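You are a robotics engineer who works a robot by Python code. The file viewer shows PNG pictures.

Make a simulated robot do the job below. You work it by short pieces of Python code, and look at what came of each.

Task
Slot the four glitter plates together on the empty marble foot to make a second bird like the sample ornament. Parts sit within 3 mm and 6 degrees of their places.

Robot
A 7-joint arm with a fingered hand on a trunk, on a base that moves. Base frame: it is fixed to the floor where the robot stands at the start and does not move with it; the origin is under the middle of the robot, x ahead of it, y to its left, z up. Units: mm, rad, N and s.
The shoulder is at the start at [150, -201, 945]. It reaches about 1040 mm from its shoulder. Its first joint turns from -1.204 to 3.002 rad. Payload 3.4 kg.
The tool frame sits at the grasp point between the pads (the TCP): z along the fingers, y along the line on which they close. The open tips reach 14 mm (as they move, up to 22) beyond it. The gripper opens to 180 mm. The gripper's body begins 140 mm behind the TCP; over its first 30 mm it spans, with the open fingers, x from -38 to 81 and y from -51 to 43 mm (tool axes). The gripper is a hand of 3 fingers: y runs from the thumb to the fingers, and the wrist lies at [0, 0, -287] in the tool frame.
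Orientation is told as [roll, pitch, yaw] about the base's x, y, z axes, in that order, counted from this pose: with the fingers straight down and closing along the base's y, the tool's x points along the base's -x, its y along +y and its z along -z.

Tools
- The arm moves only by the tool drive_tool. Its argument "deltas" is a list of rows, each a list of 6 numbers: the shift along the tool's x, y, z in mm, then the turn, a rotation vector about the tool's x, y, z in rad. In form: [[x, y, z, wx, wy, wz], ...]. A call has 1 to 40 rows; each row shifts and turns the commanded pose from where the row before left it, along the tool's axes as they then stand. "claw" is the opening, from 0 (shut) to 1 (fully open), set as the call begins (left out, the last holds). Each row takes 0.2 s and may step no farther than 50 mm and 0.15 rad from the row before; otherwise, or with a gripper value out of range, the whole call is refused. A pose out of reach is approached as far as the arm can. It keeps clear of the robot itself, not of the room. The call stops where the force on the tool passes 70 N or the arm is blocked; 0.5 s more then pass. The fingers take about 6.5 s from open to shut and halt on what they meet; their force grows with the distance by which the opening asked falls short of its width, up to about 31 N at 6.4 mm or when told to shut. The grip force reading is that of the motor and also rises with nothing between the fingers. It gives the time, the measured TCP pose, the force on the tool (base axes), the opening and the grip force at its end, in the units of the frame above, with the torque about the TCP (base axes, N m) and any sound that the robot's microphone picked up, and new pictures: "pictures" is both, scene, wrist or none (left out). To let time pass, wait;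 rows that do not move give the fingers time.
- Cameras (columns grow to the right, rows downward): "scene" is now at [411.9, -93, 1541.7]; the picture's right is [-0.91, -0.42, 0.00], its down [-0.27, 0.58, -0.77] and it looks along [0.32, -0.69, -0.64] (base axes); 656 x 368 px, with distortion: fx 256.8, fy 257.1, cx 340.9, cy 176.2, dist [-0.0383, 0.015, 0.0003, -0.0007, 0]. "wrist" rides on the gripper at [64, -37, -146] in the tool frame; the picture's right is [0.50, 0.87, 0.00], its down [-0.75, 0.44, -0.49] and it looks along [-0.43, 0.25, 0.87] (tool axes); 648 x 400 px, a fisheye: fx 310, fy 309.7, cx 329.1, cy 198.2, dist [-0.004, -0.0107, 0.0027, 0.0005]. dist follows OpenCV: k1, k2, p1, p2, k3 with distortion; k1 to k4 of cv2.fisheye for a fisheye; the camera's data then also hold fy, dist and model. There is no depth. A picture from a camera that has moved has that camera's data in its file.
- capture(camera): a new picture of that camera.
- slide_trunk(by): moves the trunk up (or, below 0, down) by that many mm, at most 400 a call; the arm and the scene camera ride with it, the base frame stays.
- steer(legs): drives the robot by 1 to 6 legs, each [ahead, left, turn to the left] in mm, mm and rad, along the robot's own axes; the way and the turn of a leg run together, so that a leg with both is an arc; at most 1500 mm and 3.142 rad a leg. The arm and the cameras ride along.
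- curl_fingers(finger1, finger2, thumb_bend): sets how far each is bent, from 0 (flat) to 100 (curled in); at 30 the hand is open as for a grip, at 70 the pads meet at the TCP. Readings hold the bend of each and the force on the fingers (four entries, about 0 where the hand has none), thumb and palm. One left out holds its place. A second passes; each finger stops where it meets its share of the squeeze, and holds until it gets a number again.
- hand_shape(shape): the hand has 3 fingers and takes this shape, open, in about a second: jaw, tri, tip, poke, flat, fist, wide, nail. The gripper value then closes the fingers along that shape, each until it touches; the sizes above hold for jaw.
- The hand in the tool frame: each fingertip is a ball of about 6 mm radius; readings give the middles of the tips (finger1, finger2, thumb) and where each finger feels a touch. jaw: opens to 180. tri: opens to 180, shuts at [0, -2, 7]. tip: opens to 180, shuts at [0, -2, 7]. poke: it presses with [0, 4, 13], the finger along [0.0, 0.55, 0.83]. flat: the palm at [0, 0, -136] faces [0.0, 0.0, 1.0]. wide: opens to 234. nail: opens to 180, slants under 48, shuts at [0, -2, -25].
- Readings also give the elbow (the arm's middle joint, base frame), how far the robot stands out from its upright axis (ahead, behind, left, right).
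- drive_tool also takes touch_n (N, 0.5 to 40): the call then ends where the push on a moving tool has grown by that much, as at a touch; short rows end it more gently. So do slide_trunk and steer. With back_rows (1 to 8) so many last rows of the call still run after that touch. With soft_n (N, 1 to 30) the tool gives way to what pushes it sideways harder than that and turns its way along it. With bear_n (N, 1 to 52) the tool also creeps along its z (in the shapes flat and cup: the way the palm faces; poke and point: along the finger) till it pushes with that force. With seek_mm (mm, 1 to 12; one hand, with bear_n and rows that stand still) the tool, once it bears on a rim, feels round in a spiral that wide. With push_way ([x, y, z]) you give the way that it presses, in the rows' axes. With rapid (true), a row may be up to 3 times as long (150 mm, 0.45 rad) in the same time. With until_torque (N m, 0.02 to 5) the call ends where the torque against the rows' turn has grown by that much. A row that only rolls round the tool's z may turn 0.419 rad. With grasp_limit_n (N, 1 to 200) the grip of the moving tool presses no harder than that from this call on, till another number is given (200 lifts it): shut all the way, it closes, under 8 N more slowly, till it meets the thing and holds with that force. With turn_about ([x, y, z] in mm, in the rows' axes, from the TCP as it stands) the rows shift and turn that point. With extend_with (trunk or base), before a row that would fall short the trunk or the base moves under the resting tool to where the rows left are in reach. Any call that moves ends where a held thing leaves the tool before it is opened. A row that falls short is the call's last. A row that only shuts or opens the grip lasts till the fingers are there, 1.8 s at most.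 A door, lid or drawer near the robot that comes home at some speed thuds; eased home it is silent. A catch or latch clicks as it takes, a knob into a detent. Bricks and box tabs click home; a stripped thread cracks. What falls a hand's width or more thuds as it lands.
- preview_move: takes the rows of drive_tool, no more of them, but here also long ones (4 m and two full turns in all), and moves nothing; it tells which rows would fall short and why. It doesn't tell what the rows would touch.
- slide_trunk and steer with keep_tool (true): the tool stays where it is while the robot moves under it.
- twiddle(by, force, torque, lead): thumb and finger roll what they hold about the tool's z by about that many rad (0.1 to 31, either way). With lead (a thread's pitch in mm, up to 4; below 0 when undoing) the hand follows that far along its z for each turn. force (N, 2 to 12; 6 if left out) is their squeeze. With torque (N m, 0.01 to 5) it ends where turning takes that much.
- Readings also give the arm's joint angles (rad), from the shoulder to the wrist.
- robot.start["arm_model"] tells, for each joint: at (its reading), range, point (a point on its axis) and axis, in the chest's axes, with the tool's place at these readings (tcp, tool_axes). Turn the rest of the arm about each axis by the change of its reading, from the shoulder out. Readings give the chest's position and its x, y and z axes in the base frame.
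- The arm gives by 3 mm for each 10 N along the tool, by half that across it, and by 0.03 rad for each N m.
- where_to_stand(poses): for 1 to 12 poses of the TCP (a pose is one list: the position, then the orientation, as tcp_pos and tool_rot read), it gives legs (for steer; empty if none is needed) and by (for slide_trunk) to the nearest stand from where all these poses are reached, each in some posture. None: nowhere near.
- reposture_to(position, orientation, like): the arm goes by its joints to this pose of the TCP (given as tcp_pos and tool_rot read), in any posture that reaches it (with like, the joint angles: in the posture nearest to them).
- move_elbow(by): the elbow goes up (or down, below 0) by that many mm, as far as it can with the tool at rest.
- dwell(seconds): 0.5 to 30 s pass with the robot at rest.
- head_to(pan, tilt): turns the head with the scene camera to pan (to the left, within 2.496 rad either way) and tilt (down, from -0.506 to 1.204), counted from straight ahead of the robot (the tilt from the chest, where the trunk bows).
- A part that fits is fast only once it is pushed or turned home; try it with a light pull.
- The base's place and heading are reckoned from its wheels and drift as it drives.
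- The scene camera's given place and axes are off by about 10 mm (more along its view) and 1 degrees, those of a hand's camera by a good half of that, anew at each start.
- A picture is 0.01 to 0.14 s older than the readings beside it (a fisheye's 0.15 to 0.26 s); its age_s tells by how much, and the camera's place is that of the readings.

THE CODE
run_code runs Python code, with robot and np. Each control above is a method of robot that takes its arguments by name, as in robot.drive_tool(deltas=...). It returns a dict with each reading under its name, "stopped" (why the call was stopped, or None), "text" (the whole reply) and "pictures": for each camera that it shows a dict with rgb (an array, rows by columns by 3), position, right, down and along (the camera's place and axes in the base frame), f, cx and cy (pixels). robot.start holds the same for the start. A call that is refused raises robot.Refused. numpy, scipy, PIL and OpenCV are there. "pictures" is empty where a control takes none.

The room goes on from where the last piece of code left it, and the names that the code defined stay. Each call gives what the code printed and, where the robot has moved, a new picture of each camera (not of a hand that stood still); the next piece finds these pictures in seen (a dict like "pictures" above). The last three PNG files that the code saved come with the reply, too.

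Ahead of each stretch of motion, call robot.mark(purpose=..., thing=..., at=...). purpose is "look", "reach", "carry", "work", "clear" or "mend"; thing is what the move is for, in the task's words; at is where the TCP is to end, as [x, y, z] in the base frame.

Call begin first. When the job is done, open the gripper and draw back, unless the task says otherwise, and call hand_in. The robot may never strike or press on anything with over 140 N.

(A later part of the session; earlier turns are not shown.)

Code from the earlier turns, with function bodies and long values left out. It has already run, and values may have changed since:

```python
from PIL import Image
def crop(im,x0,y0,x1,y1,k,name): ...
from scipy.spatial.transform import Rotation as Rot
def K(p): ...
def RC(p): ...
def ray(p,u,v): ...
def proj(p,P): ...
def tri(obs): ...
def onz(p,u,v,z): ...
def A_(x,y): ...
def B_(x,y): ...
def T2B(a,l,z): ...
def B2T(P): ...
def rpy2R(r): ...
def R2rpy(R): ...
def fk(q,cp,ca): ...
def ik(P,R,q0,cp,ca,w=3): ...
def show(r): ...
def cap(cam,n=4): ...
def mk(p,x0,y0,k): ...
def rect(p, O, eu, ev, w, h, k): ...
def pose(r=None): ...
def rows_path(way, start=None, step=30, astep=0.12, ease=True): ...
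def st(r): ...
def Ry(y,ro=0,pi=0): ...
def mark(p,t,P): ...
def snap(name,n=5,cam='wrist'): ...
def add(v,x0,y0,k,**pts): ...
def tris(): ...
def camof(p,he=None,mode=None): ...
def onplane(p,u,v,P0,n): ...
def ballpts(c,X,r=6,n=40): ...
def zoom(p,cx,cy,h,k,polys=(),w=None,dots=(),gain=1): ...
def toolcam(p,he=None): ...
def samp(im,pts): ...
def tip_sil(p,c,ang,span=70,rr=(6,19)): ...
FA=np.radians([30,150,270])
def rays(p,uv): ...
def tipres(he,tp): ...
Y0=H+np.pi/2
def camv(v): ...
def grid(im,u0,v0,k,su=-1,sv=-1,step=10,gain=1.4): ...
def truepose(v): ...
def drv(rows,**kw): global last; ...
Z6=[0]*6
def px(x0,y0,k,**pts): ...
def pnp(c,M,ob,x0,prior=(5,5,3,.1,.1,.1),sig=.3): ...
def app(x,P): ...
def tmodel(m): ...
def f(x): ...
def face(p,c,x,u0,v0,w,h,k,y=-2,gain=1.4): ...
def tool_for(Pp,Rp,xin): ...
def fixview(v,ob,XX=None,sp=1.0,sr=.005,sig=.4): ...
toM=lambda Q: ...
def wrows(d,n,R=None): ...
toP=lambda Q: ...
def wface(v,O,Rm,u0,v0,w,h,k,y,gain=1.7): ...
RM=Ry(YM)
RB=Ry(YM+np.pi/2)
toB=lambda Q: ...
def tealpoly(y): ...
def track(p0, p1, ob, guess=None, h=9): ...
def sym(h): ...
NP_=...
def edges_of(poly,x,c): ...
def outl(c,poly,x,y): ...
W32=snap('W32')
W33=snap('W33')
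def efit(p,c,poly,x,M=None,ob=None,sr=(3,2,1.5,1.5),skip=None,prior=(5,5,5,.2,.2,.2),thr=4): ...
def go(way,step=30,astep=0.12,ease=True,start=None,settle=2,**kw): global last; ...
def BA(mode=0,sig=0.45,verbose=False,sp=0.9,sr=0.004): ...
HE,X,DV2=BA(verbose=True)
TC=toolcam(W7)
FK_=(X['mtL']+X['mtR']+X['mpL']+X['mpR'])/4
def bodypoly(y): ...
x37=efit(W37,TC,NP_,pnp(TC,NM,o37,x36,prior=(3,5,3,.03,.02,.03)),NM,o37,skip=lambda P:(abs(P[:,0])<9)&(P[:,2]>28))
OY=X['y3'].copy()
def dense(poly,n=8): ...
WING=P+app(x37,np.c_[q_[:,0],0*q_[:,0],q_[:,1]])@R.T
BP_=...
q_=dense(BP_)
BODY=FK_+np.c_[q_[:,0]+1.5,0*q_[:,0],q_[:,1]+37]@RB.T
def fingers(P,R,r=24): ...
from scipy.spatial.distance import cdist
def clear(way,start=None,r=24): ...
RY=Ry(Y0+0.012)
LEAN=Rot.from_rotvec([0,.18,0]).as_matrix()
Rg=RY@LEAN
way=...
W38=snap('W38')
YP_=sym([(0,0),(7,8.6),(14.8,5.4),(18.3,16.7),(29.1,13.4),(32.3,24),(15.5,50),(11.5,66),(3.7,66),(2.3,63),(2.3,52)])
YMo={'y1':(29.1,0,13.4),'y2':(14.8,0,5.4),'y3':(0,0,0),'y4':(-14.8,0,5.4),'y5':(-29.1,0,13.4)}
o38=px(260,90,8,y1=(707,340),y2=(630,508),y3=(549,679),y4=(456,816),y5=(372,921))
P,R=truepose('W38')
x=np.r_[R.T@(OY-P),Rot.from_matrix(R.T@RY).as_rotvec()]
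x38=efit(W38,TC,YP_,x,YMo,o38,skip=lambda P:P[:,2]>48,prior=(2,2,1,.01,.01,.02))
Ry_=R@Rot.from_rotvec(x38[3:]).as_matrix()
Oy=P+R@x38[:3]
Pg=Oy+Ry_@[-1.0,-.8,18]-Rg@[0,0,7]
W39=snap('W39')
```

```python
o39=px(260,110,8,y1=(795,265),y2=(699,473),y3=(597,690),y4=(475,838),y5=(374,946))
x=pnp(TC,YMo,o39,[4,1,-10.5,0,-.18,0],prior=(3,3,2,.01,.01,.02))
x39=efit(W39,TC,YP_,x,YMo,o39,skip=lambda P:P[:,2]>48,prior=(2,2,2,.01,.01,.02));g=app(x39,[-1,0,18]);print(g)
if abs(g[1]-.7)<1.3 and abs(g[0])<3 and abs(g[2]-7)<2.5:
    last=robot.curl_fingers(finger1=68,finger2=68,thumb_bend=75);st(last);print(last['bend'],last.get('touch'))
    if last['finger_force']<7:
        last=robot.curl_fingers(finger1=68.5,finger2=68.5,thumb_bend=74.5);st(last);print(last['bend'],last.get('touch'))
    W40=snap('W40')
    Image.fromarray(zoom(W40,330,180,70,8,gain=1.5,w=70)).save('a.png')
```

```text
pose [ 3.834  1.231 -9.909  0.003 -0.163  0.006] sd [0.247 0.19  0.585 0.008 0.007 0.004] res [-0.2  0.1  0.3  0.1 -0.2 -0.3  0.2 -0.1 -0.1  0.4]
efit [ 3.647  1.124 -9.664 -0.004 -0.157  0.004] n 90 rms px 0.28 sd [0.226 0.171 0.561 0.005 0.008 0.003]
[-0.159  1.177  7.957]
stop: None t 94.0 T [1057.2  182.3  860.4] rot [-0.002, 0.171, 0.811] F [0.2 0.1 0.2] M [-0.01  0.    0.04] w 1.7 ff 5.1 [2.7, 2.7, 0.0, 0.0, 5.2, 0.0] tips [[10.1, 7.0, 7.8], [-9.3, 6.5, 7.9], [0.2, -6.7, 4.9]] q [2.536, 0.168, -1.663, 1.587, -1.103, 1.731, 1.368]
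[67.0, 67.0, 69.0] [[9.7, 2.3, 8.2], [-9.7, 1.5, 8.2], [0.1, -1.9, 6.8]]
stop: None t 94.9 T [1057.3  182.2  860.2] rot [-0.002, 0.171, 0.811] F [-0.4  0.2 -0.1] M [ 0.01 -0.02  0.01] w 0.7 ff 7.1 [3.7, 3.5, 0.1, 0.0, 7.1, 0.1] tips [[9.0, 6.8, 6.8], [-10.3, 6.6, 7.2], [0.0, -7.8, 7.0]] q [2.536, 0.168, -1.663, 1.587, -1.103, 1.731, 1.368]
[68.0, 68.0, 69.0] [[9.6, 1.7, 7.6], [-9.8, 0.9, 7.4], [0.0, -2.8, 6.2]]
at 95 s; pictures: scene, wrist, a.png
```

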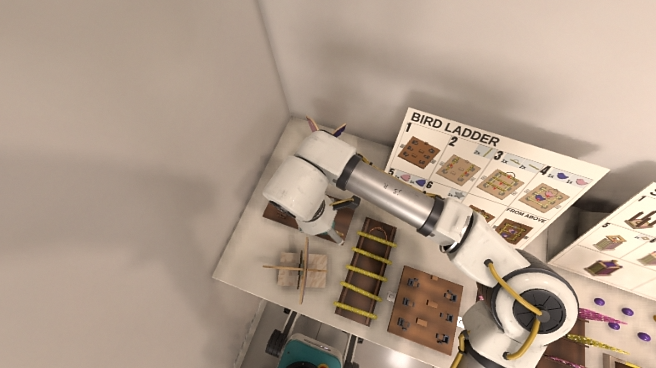

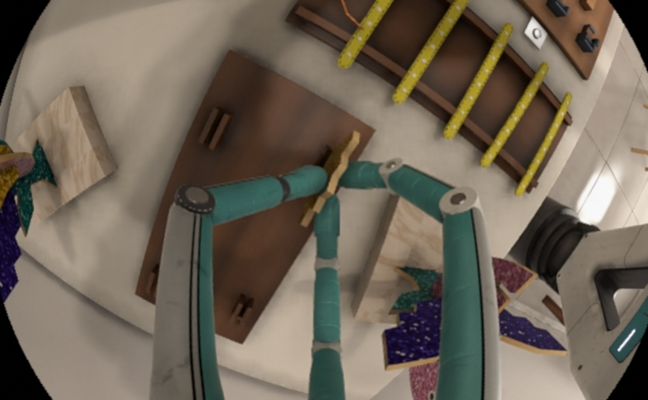

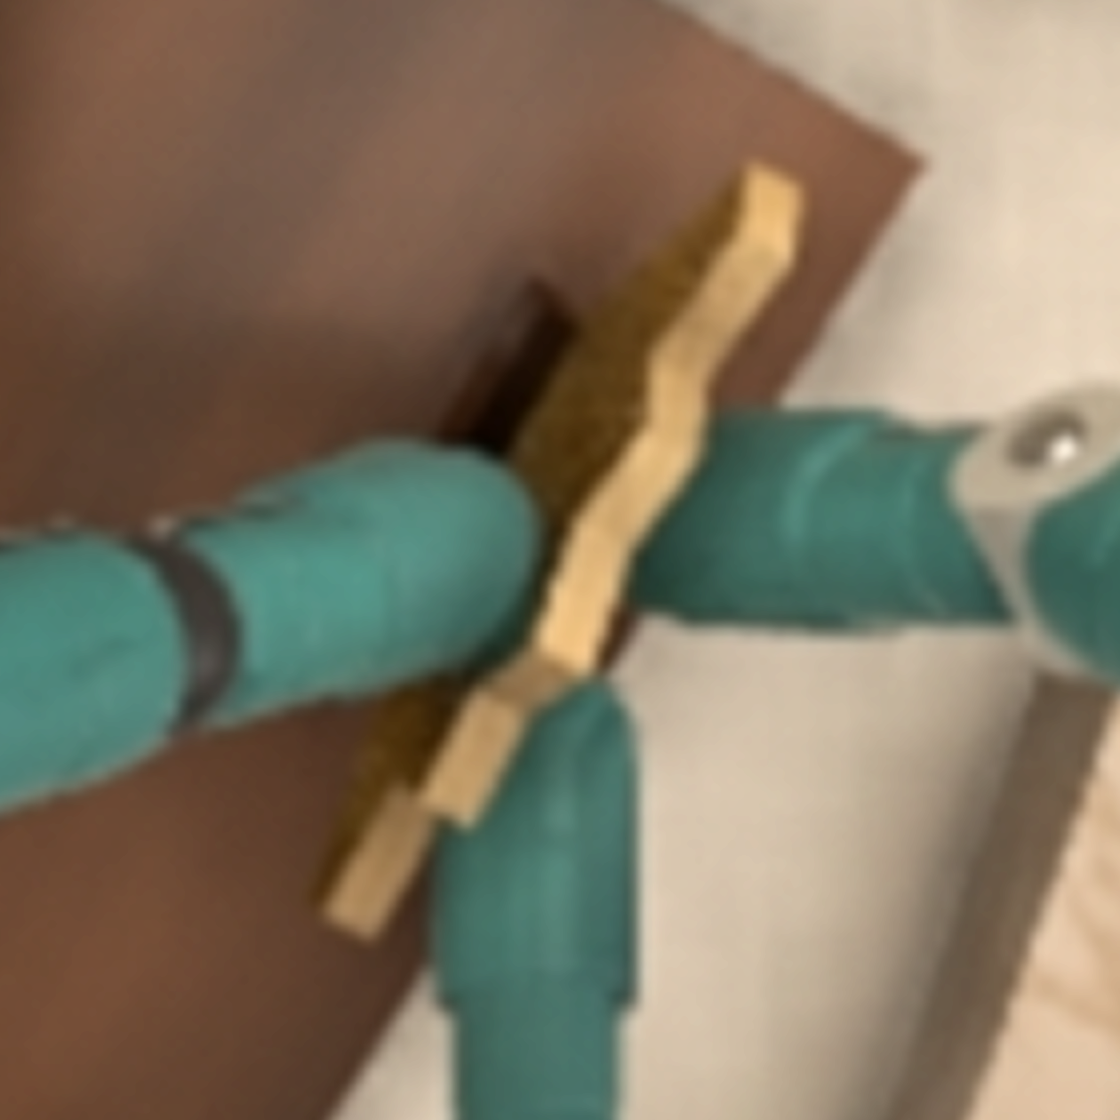

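```python
mark('carry','yellow glitter plate (tail)',T2B(960,170,950))
rows=[]
for d in(3,5,6,8,14,20,24,24,20,12):rows+=wrows([0,0,d],1)
drv(rows+[Z6])
W41=snap('W41');print(last.get('touch'))
Image.fromarray(zoom(W41,330,180,70,8,gain=1.5,w=70)).save('a.png')
# tail outline from the sample, seen face on from close by
sc=px(0,90,6,a=(208,1068),b=(416,1165));Image.fromarray(zoom(W33,135,95,55,9,gain=1.5,w=55)).save('b.png')
crop(W41['rgb'],330,120,560,330,6,'c.png')
```

```text
stop: None t 97.4 T [1057.2  180.1  994.9] rot [0.0, 0.169, 0.813] F [ 1.3 -0.3  0.9] M [-0.01  0.03  0.03] w 0.7 ff 6.8 [3.7, 3.4, 0.0, 0.0, 7.0, 0.0] tips [[9.0, 6.8, 6.8], [-10.3, 6.6, 7.2], [0.0, -7.8, 7.0]] q [2.698, 0.129, -1.581, 1.337, -0.988, 1.948, 1.236]
[[9.8, 0.6, 7.3], [-10.4, 0.4, 7.1], [0.0, -2.8, 5.5]]
at 97 s; pictures: scene, wrist, a.png, b.png, c.png
```

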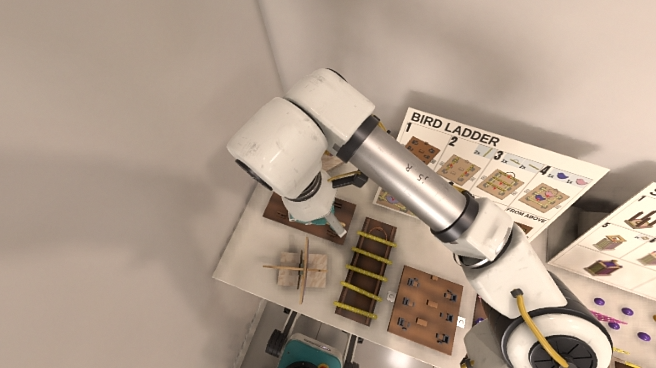

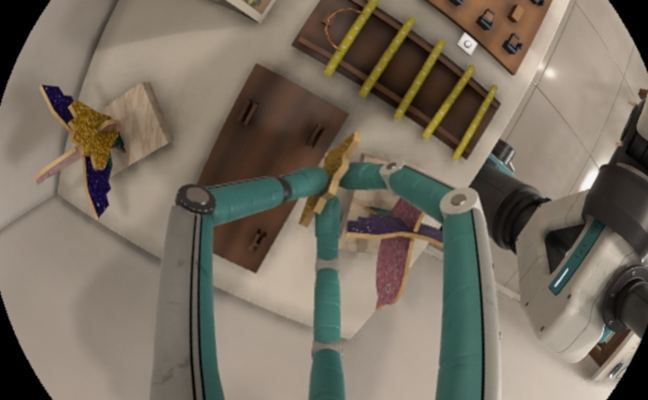

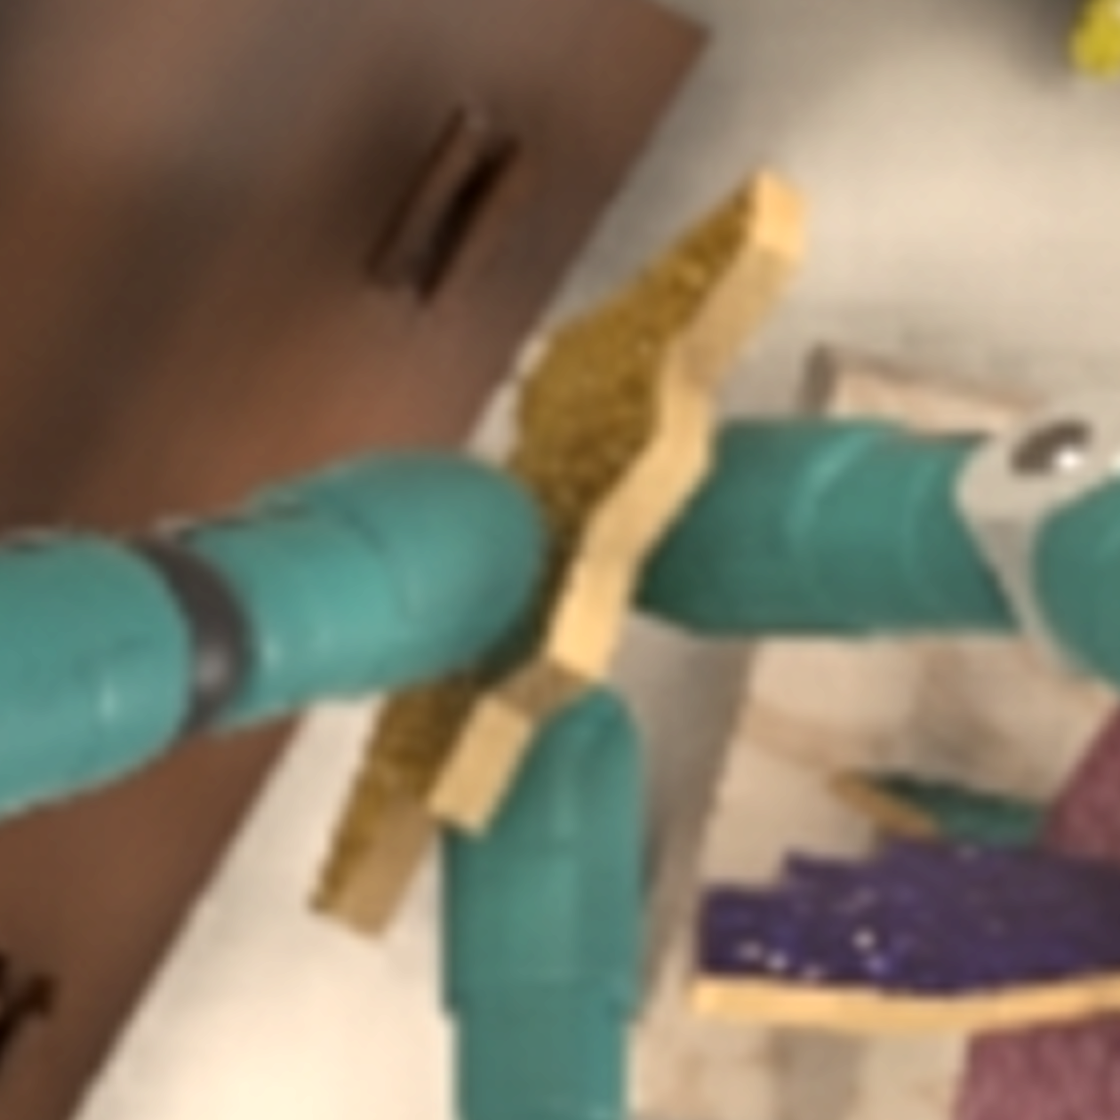

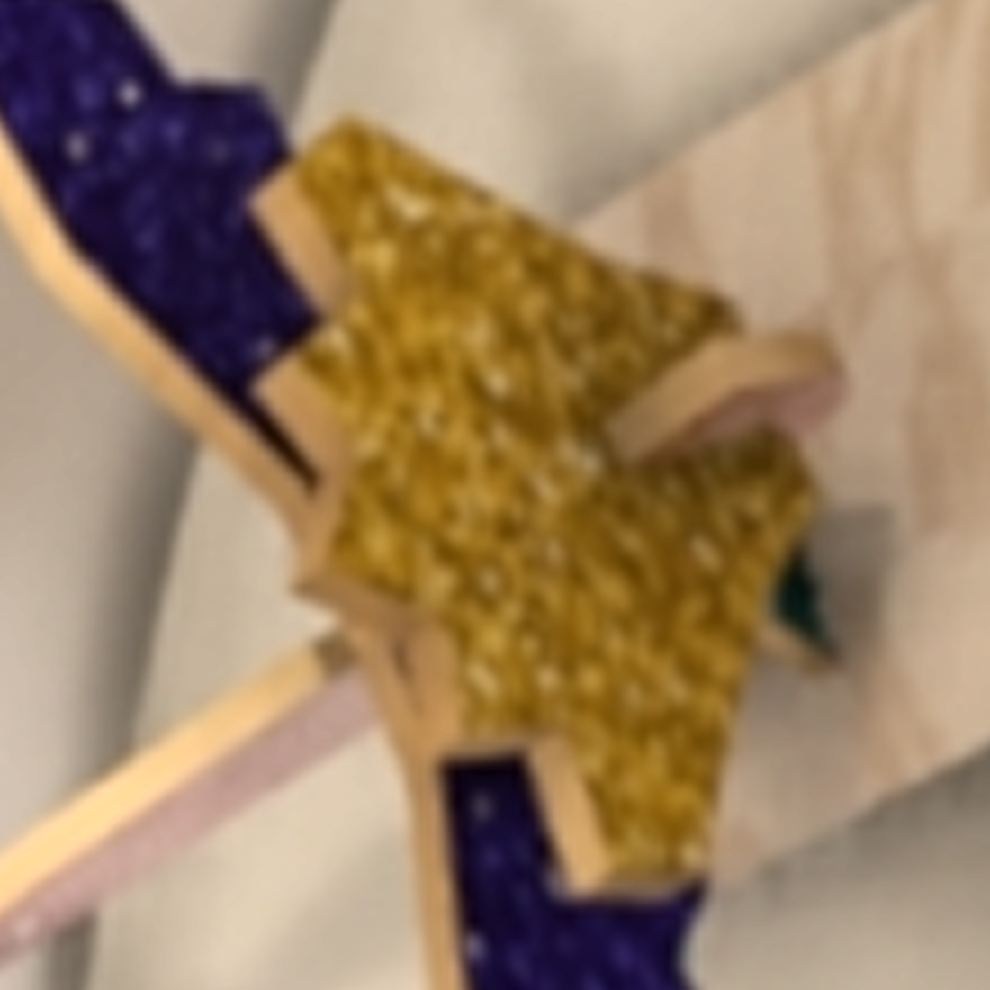

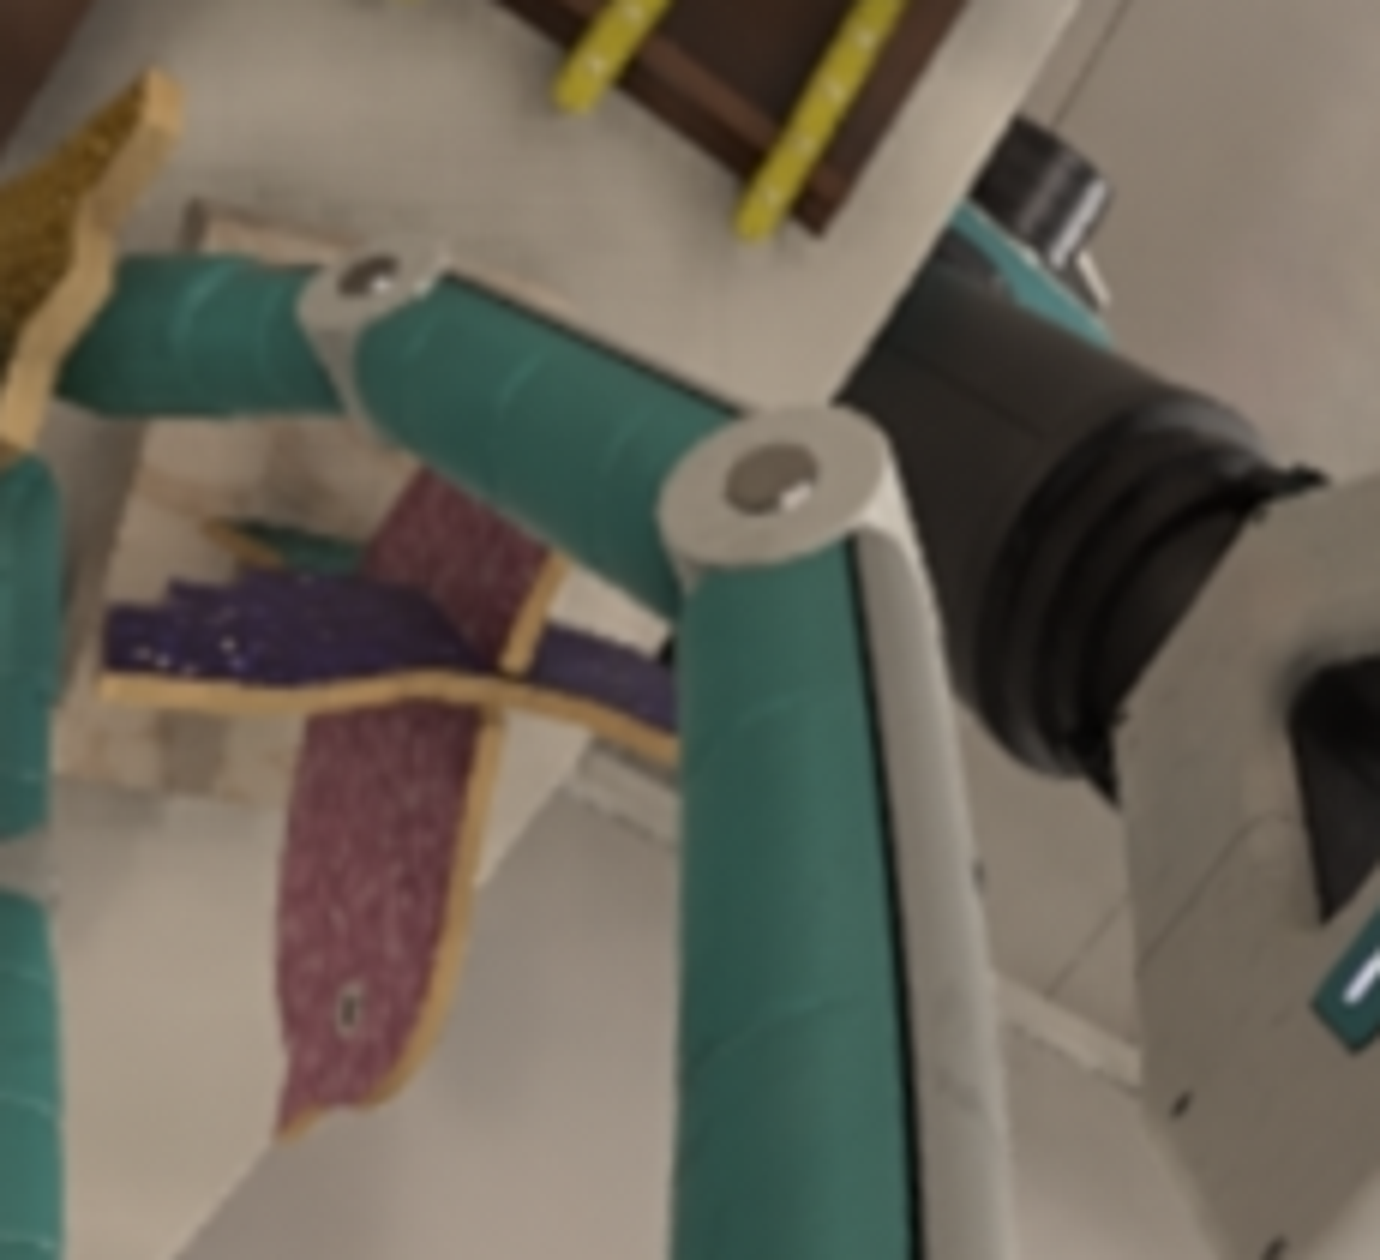

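```python
sd_=X['sbeak']-T2B(1272.6,287.5,0);sd_[2]=0;sd_/=np.linalg.norm(sd_);ys=np.arctan2(sd_[1],sd_[0])
RS=Ry(ys-np.pi/2);OS=X['sbeak']-sd_*(81+47);OS[2]=960
YF={'a':(-14.8,2,5.4),'b':(-29.1,2,13.4),'c':(-32.3,-2,24),'d':(32.3,-2,24),'e':(-7,2,8.6),'f':(-18.3,2,16.7)}
oS=px(0,90,6,a=(208,1068),b=(416,1165),c=(570,1105),d=(33,188),e=(155,925),f=(337,996))
P,R=W32['tcp'];x=pnp(TC,YF,oS,np.r_[R.T@(OS-P),Rot.from_matrix(R.T@RS).as_rotvec()],prior=(3,3,4,.02,.02,.03))
xs=efit(W32,TC,YP_,x,YF,oS,skip=lambda P:P[:,2]>26,prior=(3,3,3,.01,.01,.02));print(B2T(P+R@xs[:3]),Rot.from_matrix(RS.T@R@Rot.from_rotvec(xs[3:]).as_matrix()).as_rotvec())
o41=px(260,110,8,y1=(777,252),y2=(684,458),y3=(575,672),y4=(453,824),y5=(356,930))
x=pnp(TC,YMo,o41,x39,prior=(3,3,2,.05,.03,.03))
x41=efit(W41,TC,YP_,x,YMo,o41,skip=lambda P:P[:,2]>48,prior=(2,2,2,.1,.05,.05))
Image.fromarray(np.hstack([face(W32,TC,xs,-40,-10,80,90,8,gain=1.6),face(W41,TC,x41,-40,-10,80,90,8,gain=1.6)])).save('a.png')
```

```text
pose [  -9.932 -106.546 -113.706    0.326    0.139    5.293] sd [0.22  0.135 0.138 0.018 0.014 0.005] res [-1.8 -1.5  5.   2.2 -2.9  2.  -3.8  3.1 -0.9 -4.2  3.7 -1.6]
efit [ -11.045 -106.493 -113.448    0.326   -0.105    5.347] n 98 rms px 0.66 sd [0.254 0.173 0.155 0.01  0.024 0.008]
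[1240.992  247.373  958.962] [ 0.007 -0.086  3.14 ]
pose [ 3.936 -0.427 -9.659  0.001 -0.15   0.01 ] sd [0.248 0.21  0.617 0.014 0.009 0.004] res [ 0.1 -0.1 -0.2  0.2 -0.1  0.1  0.4 -0.4 -0.2  0.2]
efit [ 4.02  -0.722 -9.653 -0.02  -0.157  0.011] n 93 rms px 0.27 sd [0.265 0.189 0.667 0.003 0.008 0.002]
at 97 s; pictures: a.png
```

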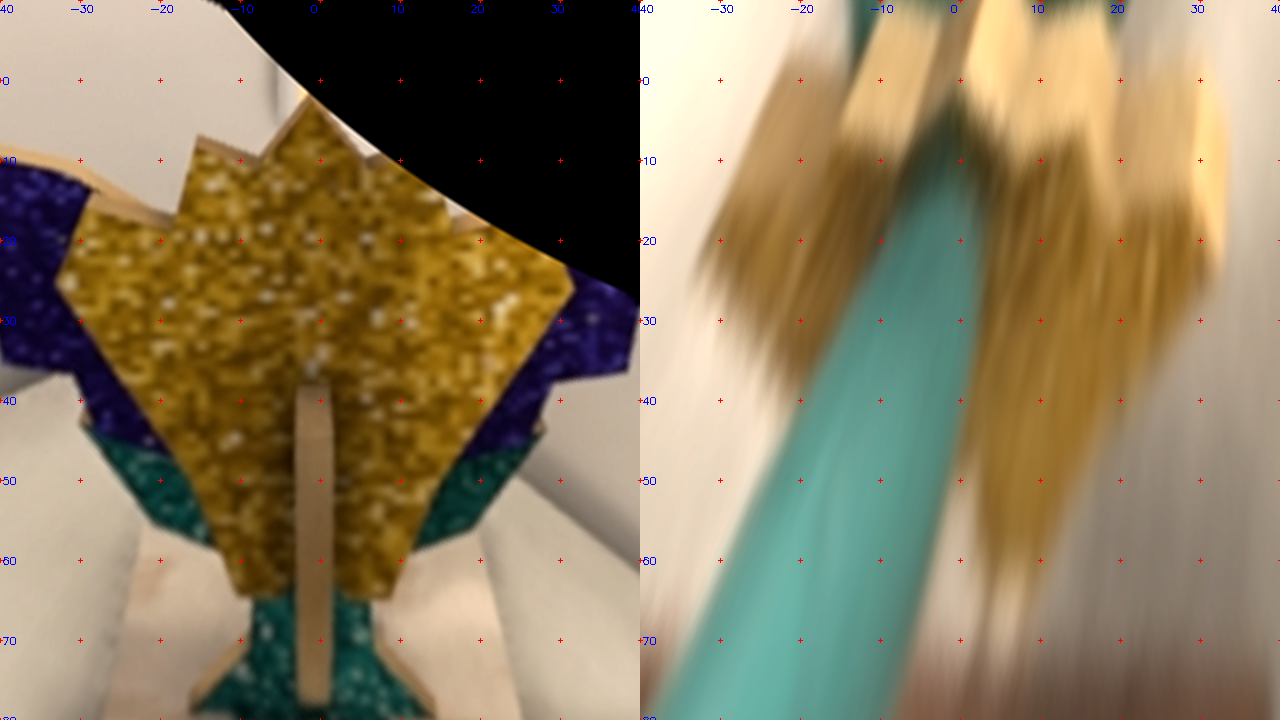

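```python
YF={n:(-p[0],p[1],p[2]) for n,p in YF.items()}
P,R=W32['tcp'];x=pnp(TC,YF,oS,np.r_[R.T@(OS-P),Rot.from_matrix(R.T@RS).as_rotvec()],prior=(3,3,4,.008,.01,.03))
xs=efit(W32,TC,YP_,x,YF,oS,skip=lambda P:(P[:,2]>24)|(P[:,0]<0),prior=(3,3,3,.005,.01,.02));print(B2T(P+R@xs[:3]),Rot.from_matrix(RS.T@R@Rot.from_rotvec(xs[3:]).as_matrix()).as_rotvec())
Image.fromarray(np.hstack([face(W32,TC,xs,-40,-10,80,90,8,gain=1.6),wface('W7',X['y3'],RY,-40,-10,80,90,8,-2)])).save('a.png')
```

```text
pose [ -13.839 -107.439 -110.945   -0.004    0.001    2.251] sd [0.246 0.17  0.132 0.006 0.009 0.007] res [-1.3  0.6  0.8  1.4 -0.7 -2.4  0.9  0.1 -0.4 -0.1  0.7  0.5]
efit [ -14.323 -107.489 -110.56     0.002   -0.04     2.272] n 83 rms px 0.5 sd [0.362 0.282 0.192 0.005 0.014 0.008]
[1241.946  250.664  956.075] [-0.029 -0.019  0.053]
at 97 s; pictures: a.png
```

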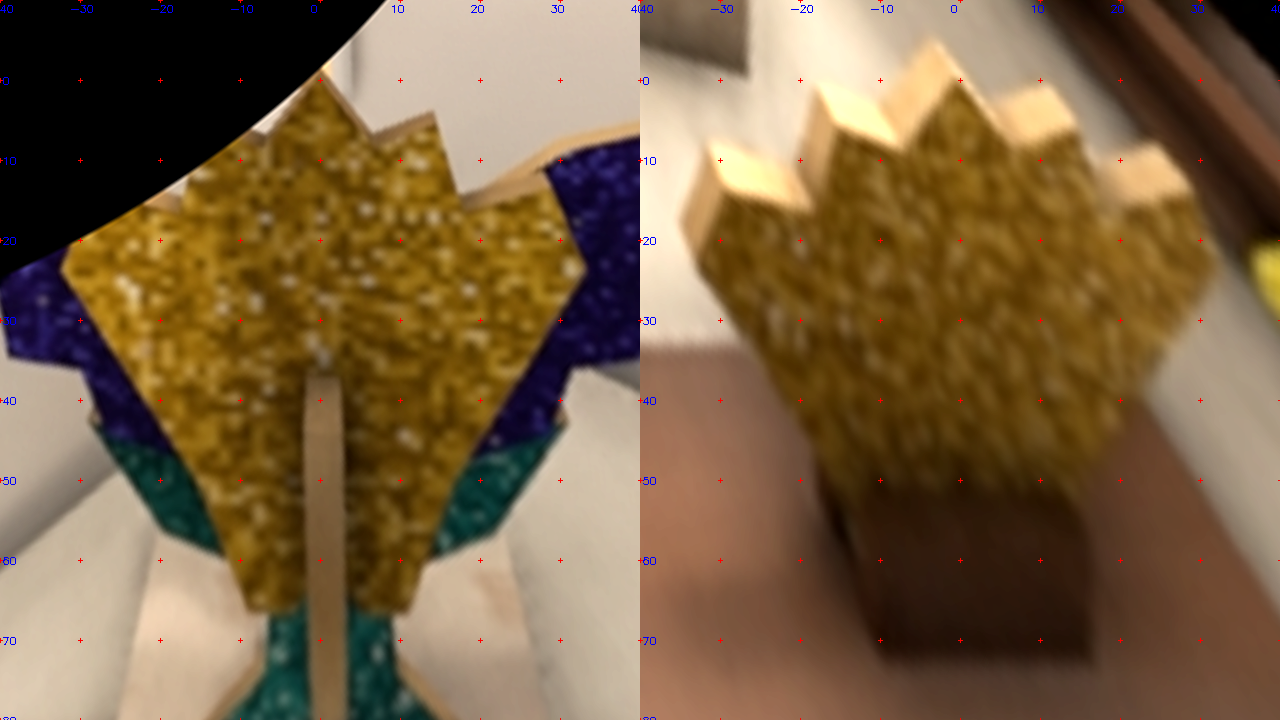

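```python
YP_=sym([(0,0),(6.7,8.3),(14.8,5.4),(18,16.3),(29.1,13.2),(32.5,23.6),(16.3,48.5),(10.1,66.2),(3.7,66.2),(2.3,63),(2.3,52)])
x41=efit(W41,TC,YP_,x41,YMo,o41,skip=lambda P:(P[:,2]>40)&(P[:,0]<1),prior=(2,2,2,.1,.05,.05))
print(app(x41,[0,0,66]))
Image.fromarray(zoom(W41,330,180,60,9,[outl(TC,YP_,x41,-2)],gain=1.5,w=50)).save('b.png')
TS=FK_+RB@[48.5,0.9,-37.5];RT=RB@Rot.from_rotvec([0,-0.012,0.008]).as_matrix()@RB.T@RM
P1,R1=tool_for(TS+RT@[0,0,-66.2-9],RT,x41);print(B2T(P1),R2rpy(R1))
way=[(T2B(1010,168,1003),Ry(0.0)@LEAN),(P1+T2B(6,1,14),R1),(P1,R1)]
print(robot.preview_move(deltas=rows_path(way))['text'],clear(way,r=12).min(),clear([(P1-[0,0,40],R1)],(P1,R1),r=24).min())
go(way,step=18,astep=.11)
W42=snap('W42')
Image.fromarray(zoom(W42,355,180,100,6,gain=1.4,w=110)).save('a.png')
```

```text
efit [ 4.065 -0.661 -9.471 -0.016 -0.167  0.013] n 97 rms px 0.36 sd [0.289 0.205 0.742 0.003 0.008 0.002]
[-6.886  0.352 55.606]
[959.582 168.441 984.743] [-0.003  0.167 -0.47 ]
every row is in reach
fingertips at the last pose, as now bent (base frame): [[796.0, -542.0, 980.0], [813.0, -551.0, 977.0], [798.0, -558.0, 979.0]] 38.1737965809578 -0.24028096374868468
stop: None t 100.9 T [960.9 168.4 985.5] rot [-0.008, 0.166, -0.472] F [-1.1 -0.1 -0.7] M [-0.01  0.01  0.  ] w 0.7 ff 7.0 [3.6, 3.3, 0.1, 0.0, 7.0, 0.1] tips [[9.0, 6.8, 6.8], [-10.3, 6.6, 7.2], [0.0, -7.8, 7.0]] q [2.826, 0.271, -1.707, 1.625, -0.663, 1.724, 2.599]
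at 101 s; pictures: scene, wrist, b.png, a.png
```

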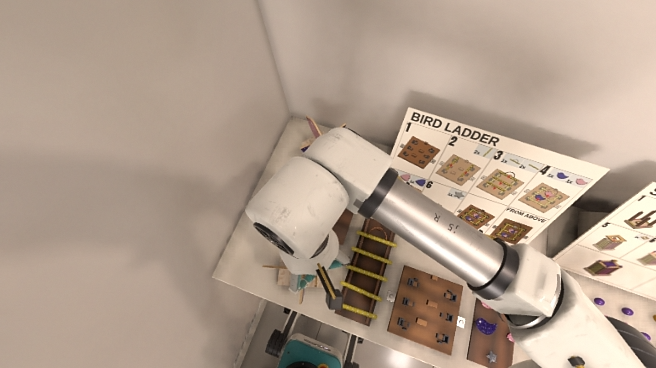

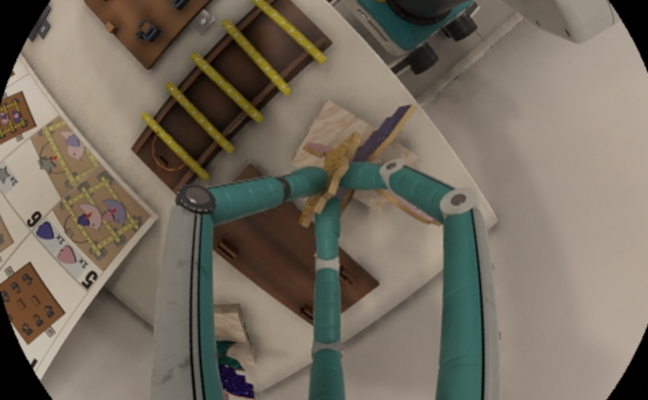

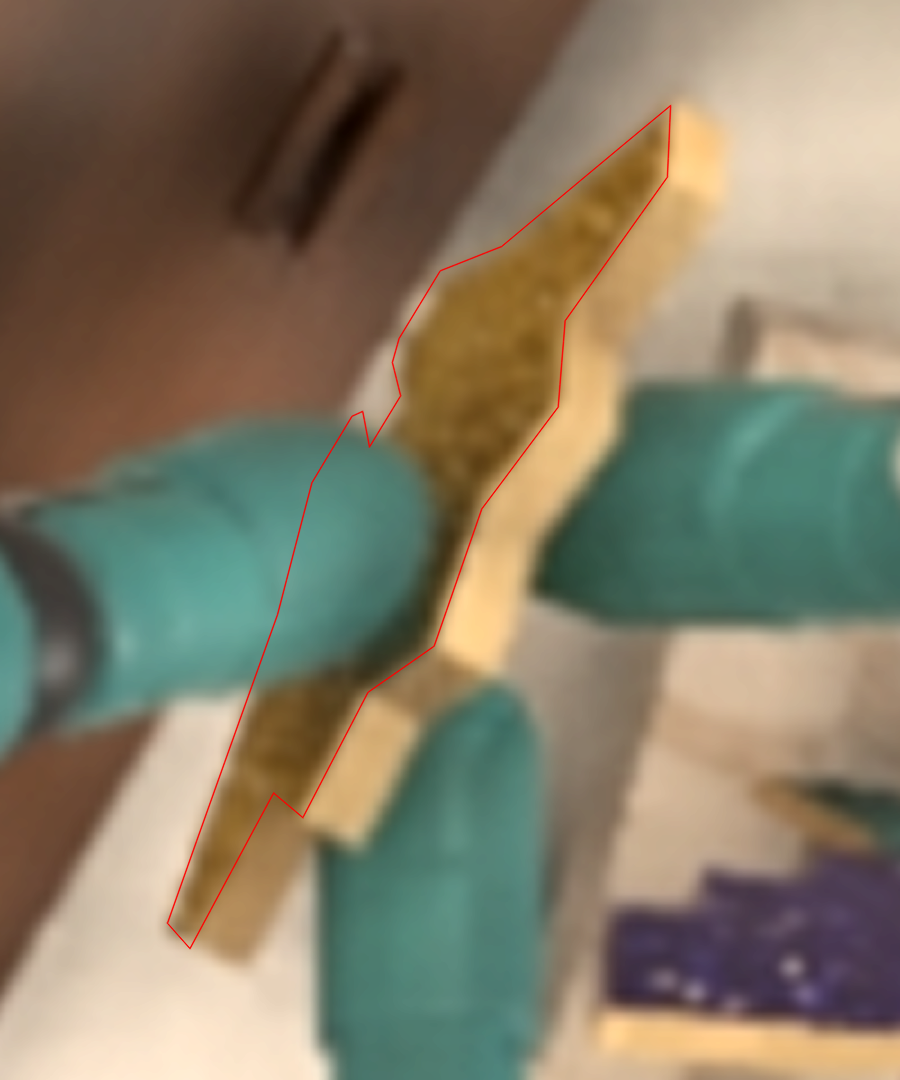

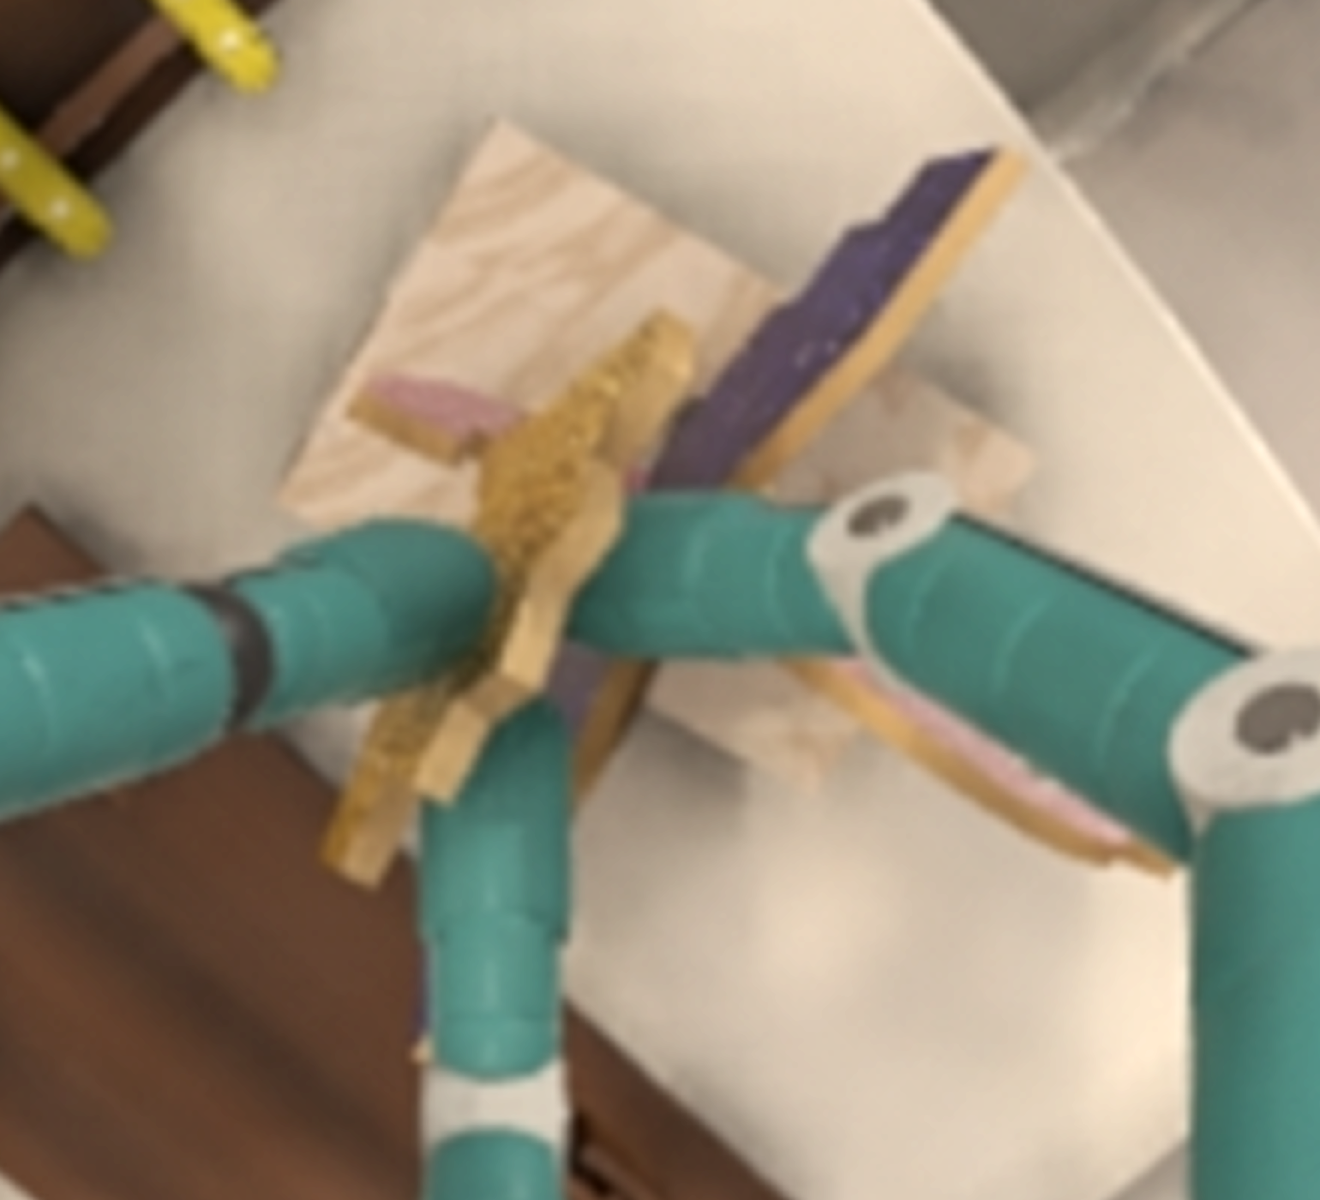

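```python
crop(W40['rgb'],340,180,580,400,6,'a.png')
Image.fromarray(zoom(W42,325,155,30,16,gain=1.4,w=40)).save('b.png')
```

```text
at 101 s; pictures: a.png, b.png
```

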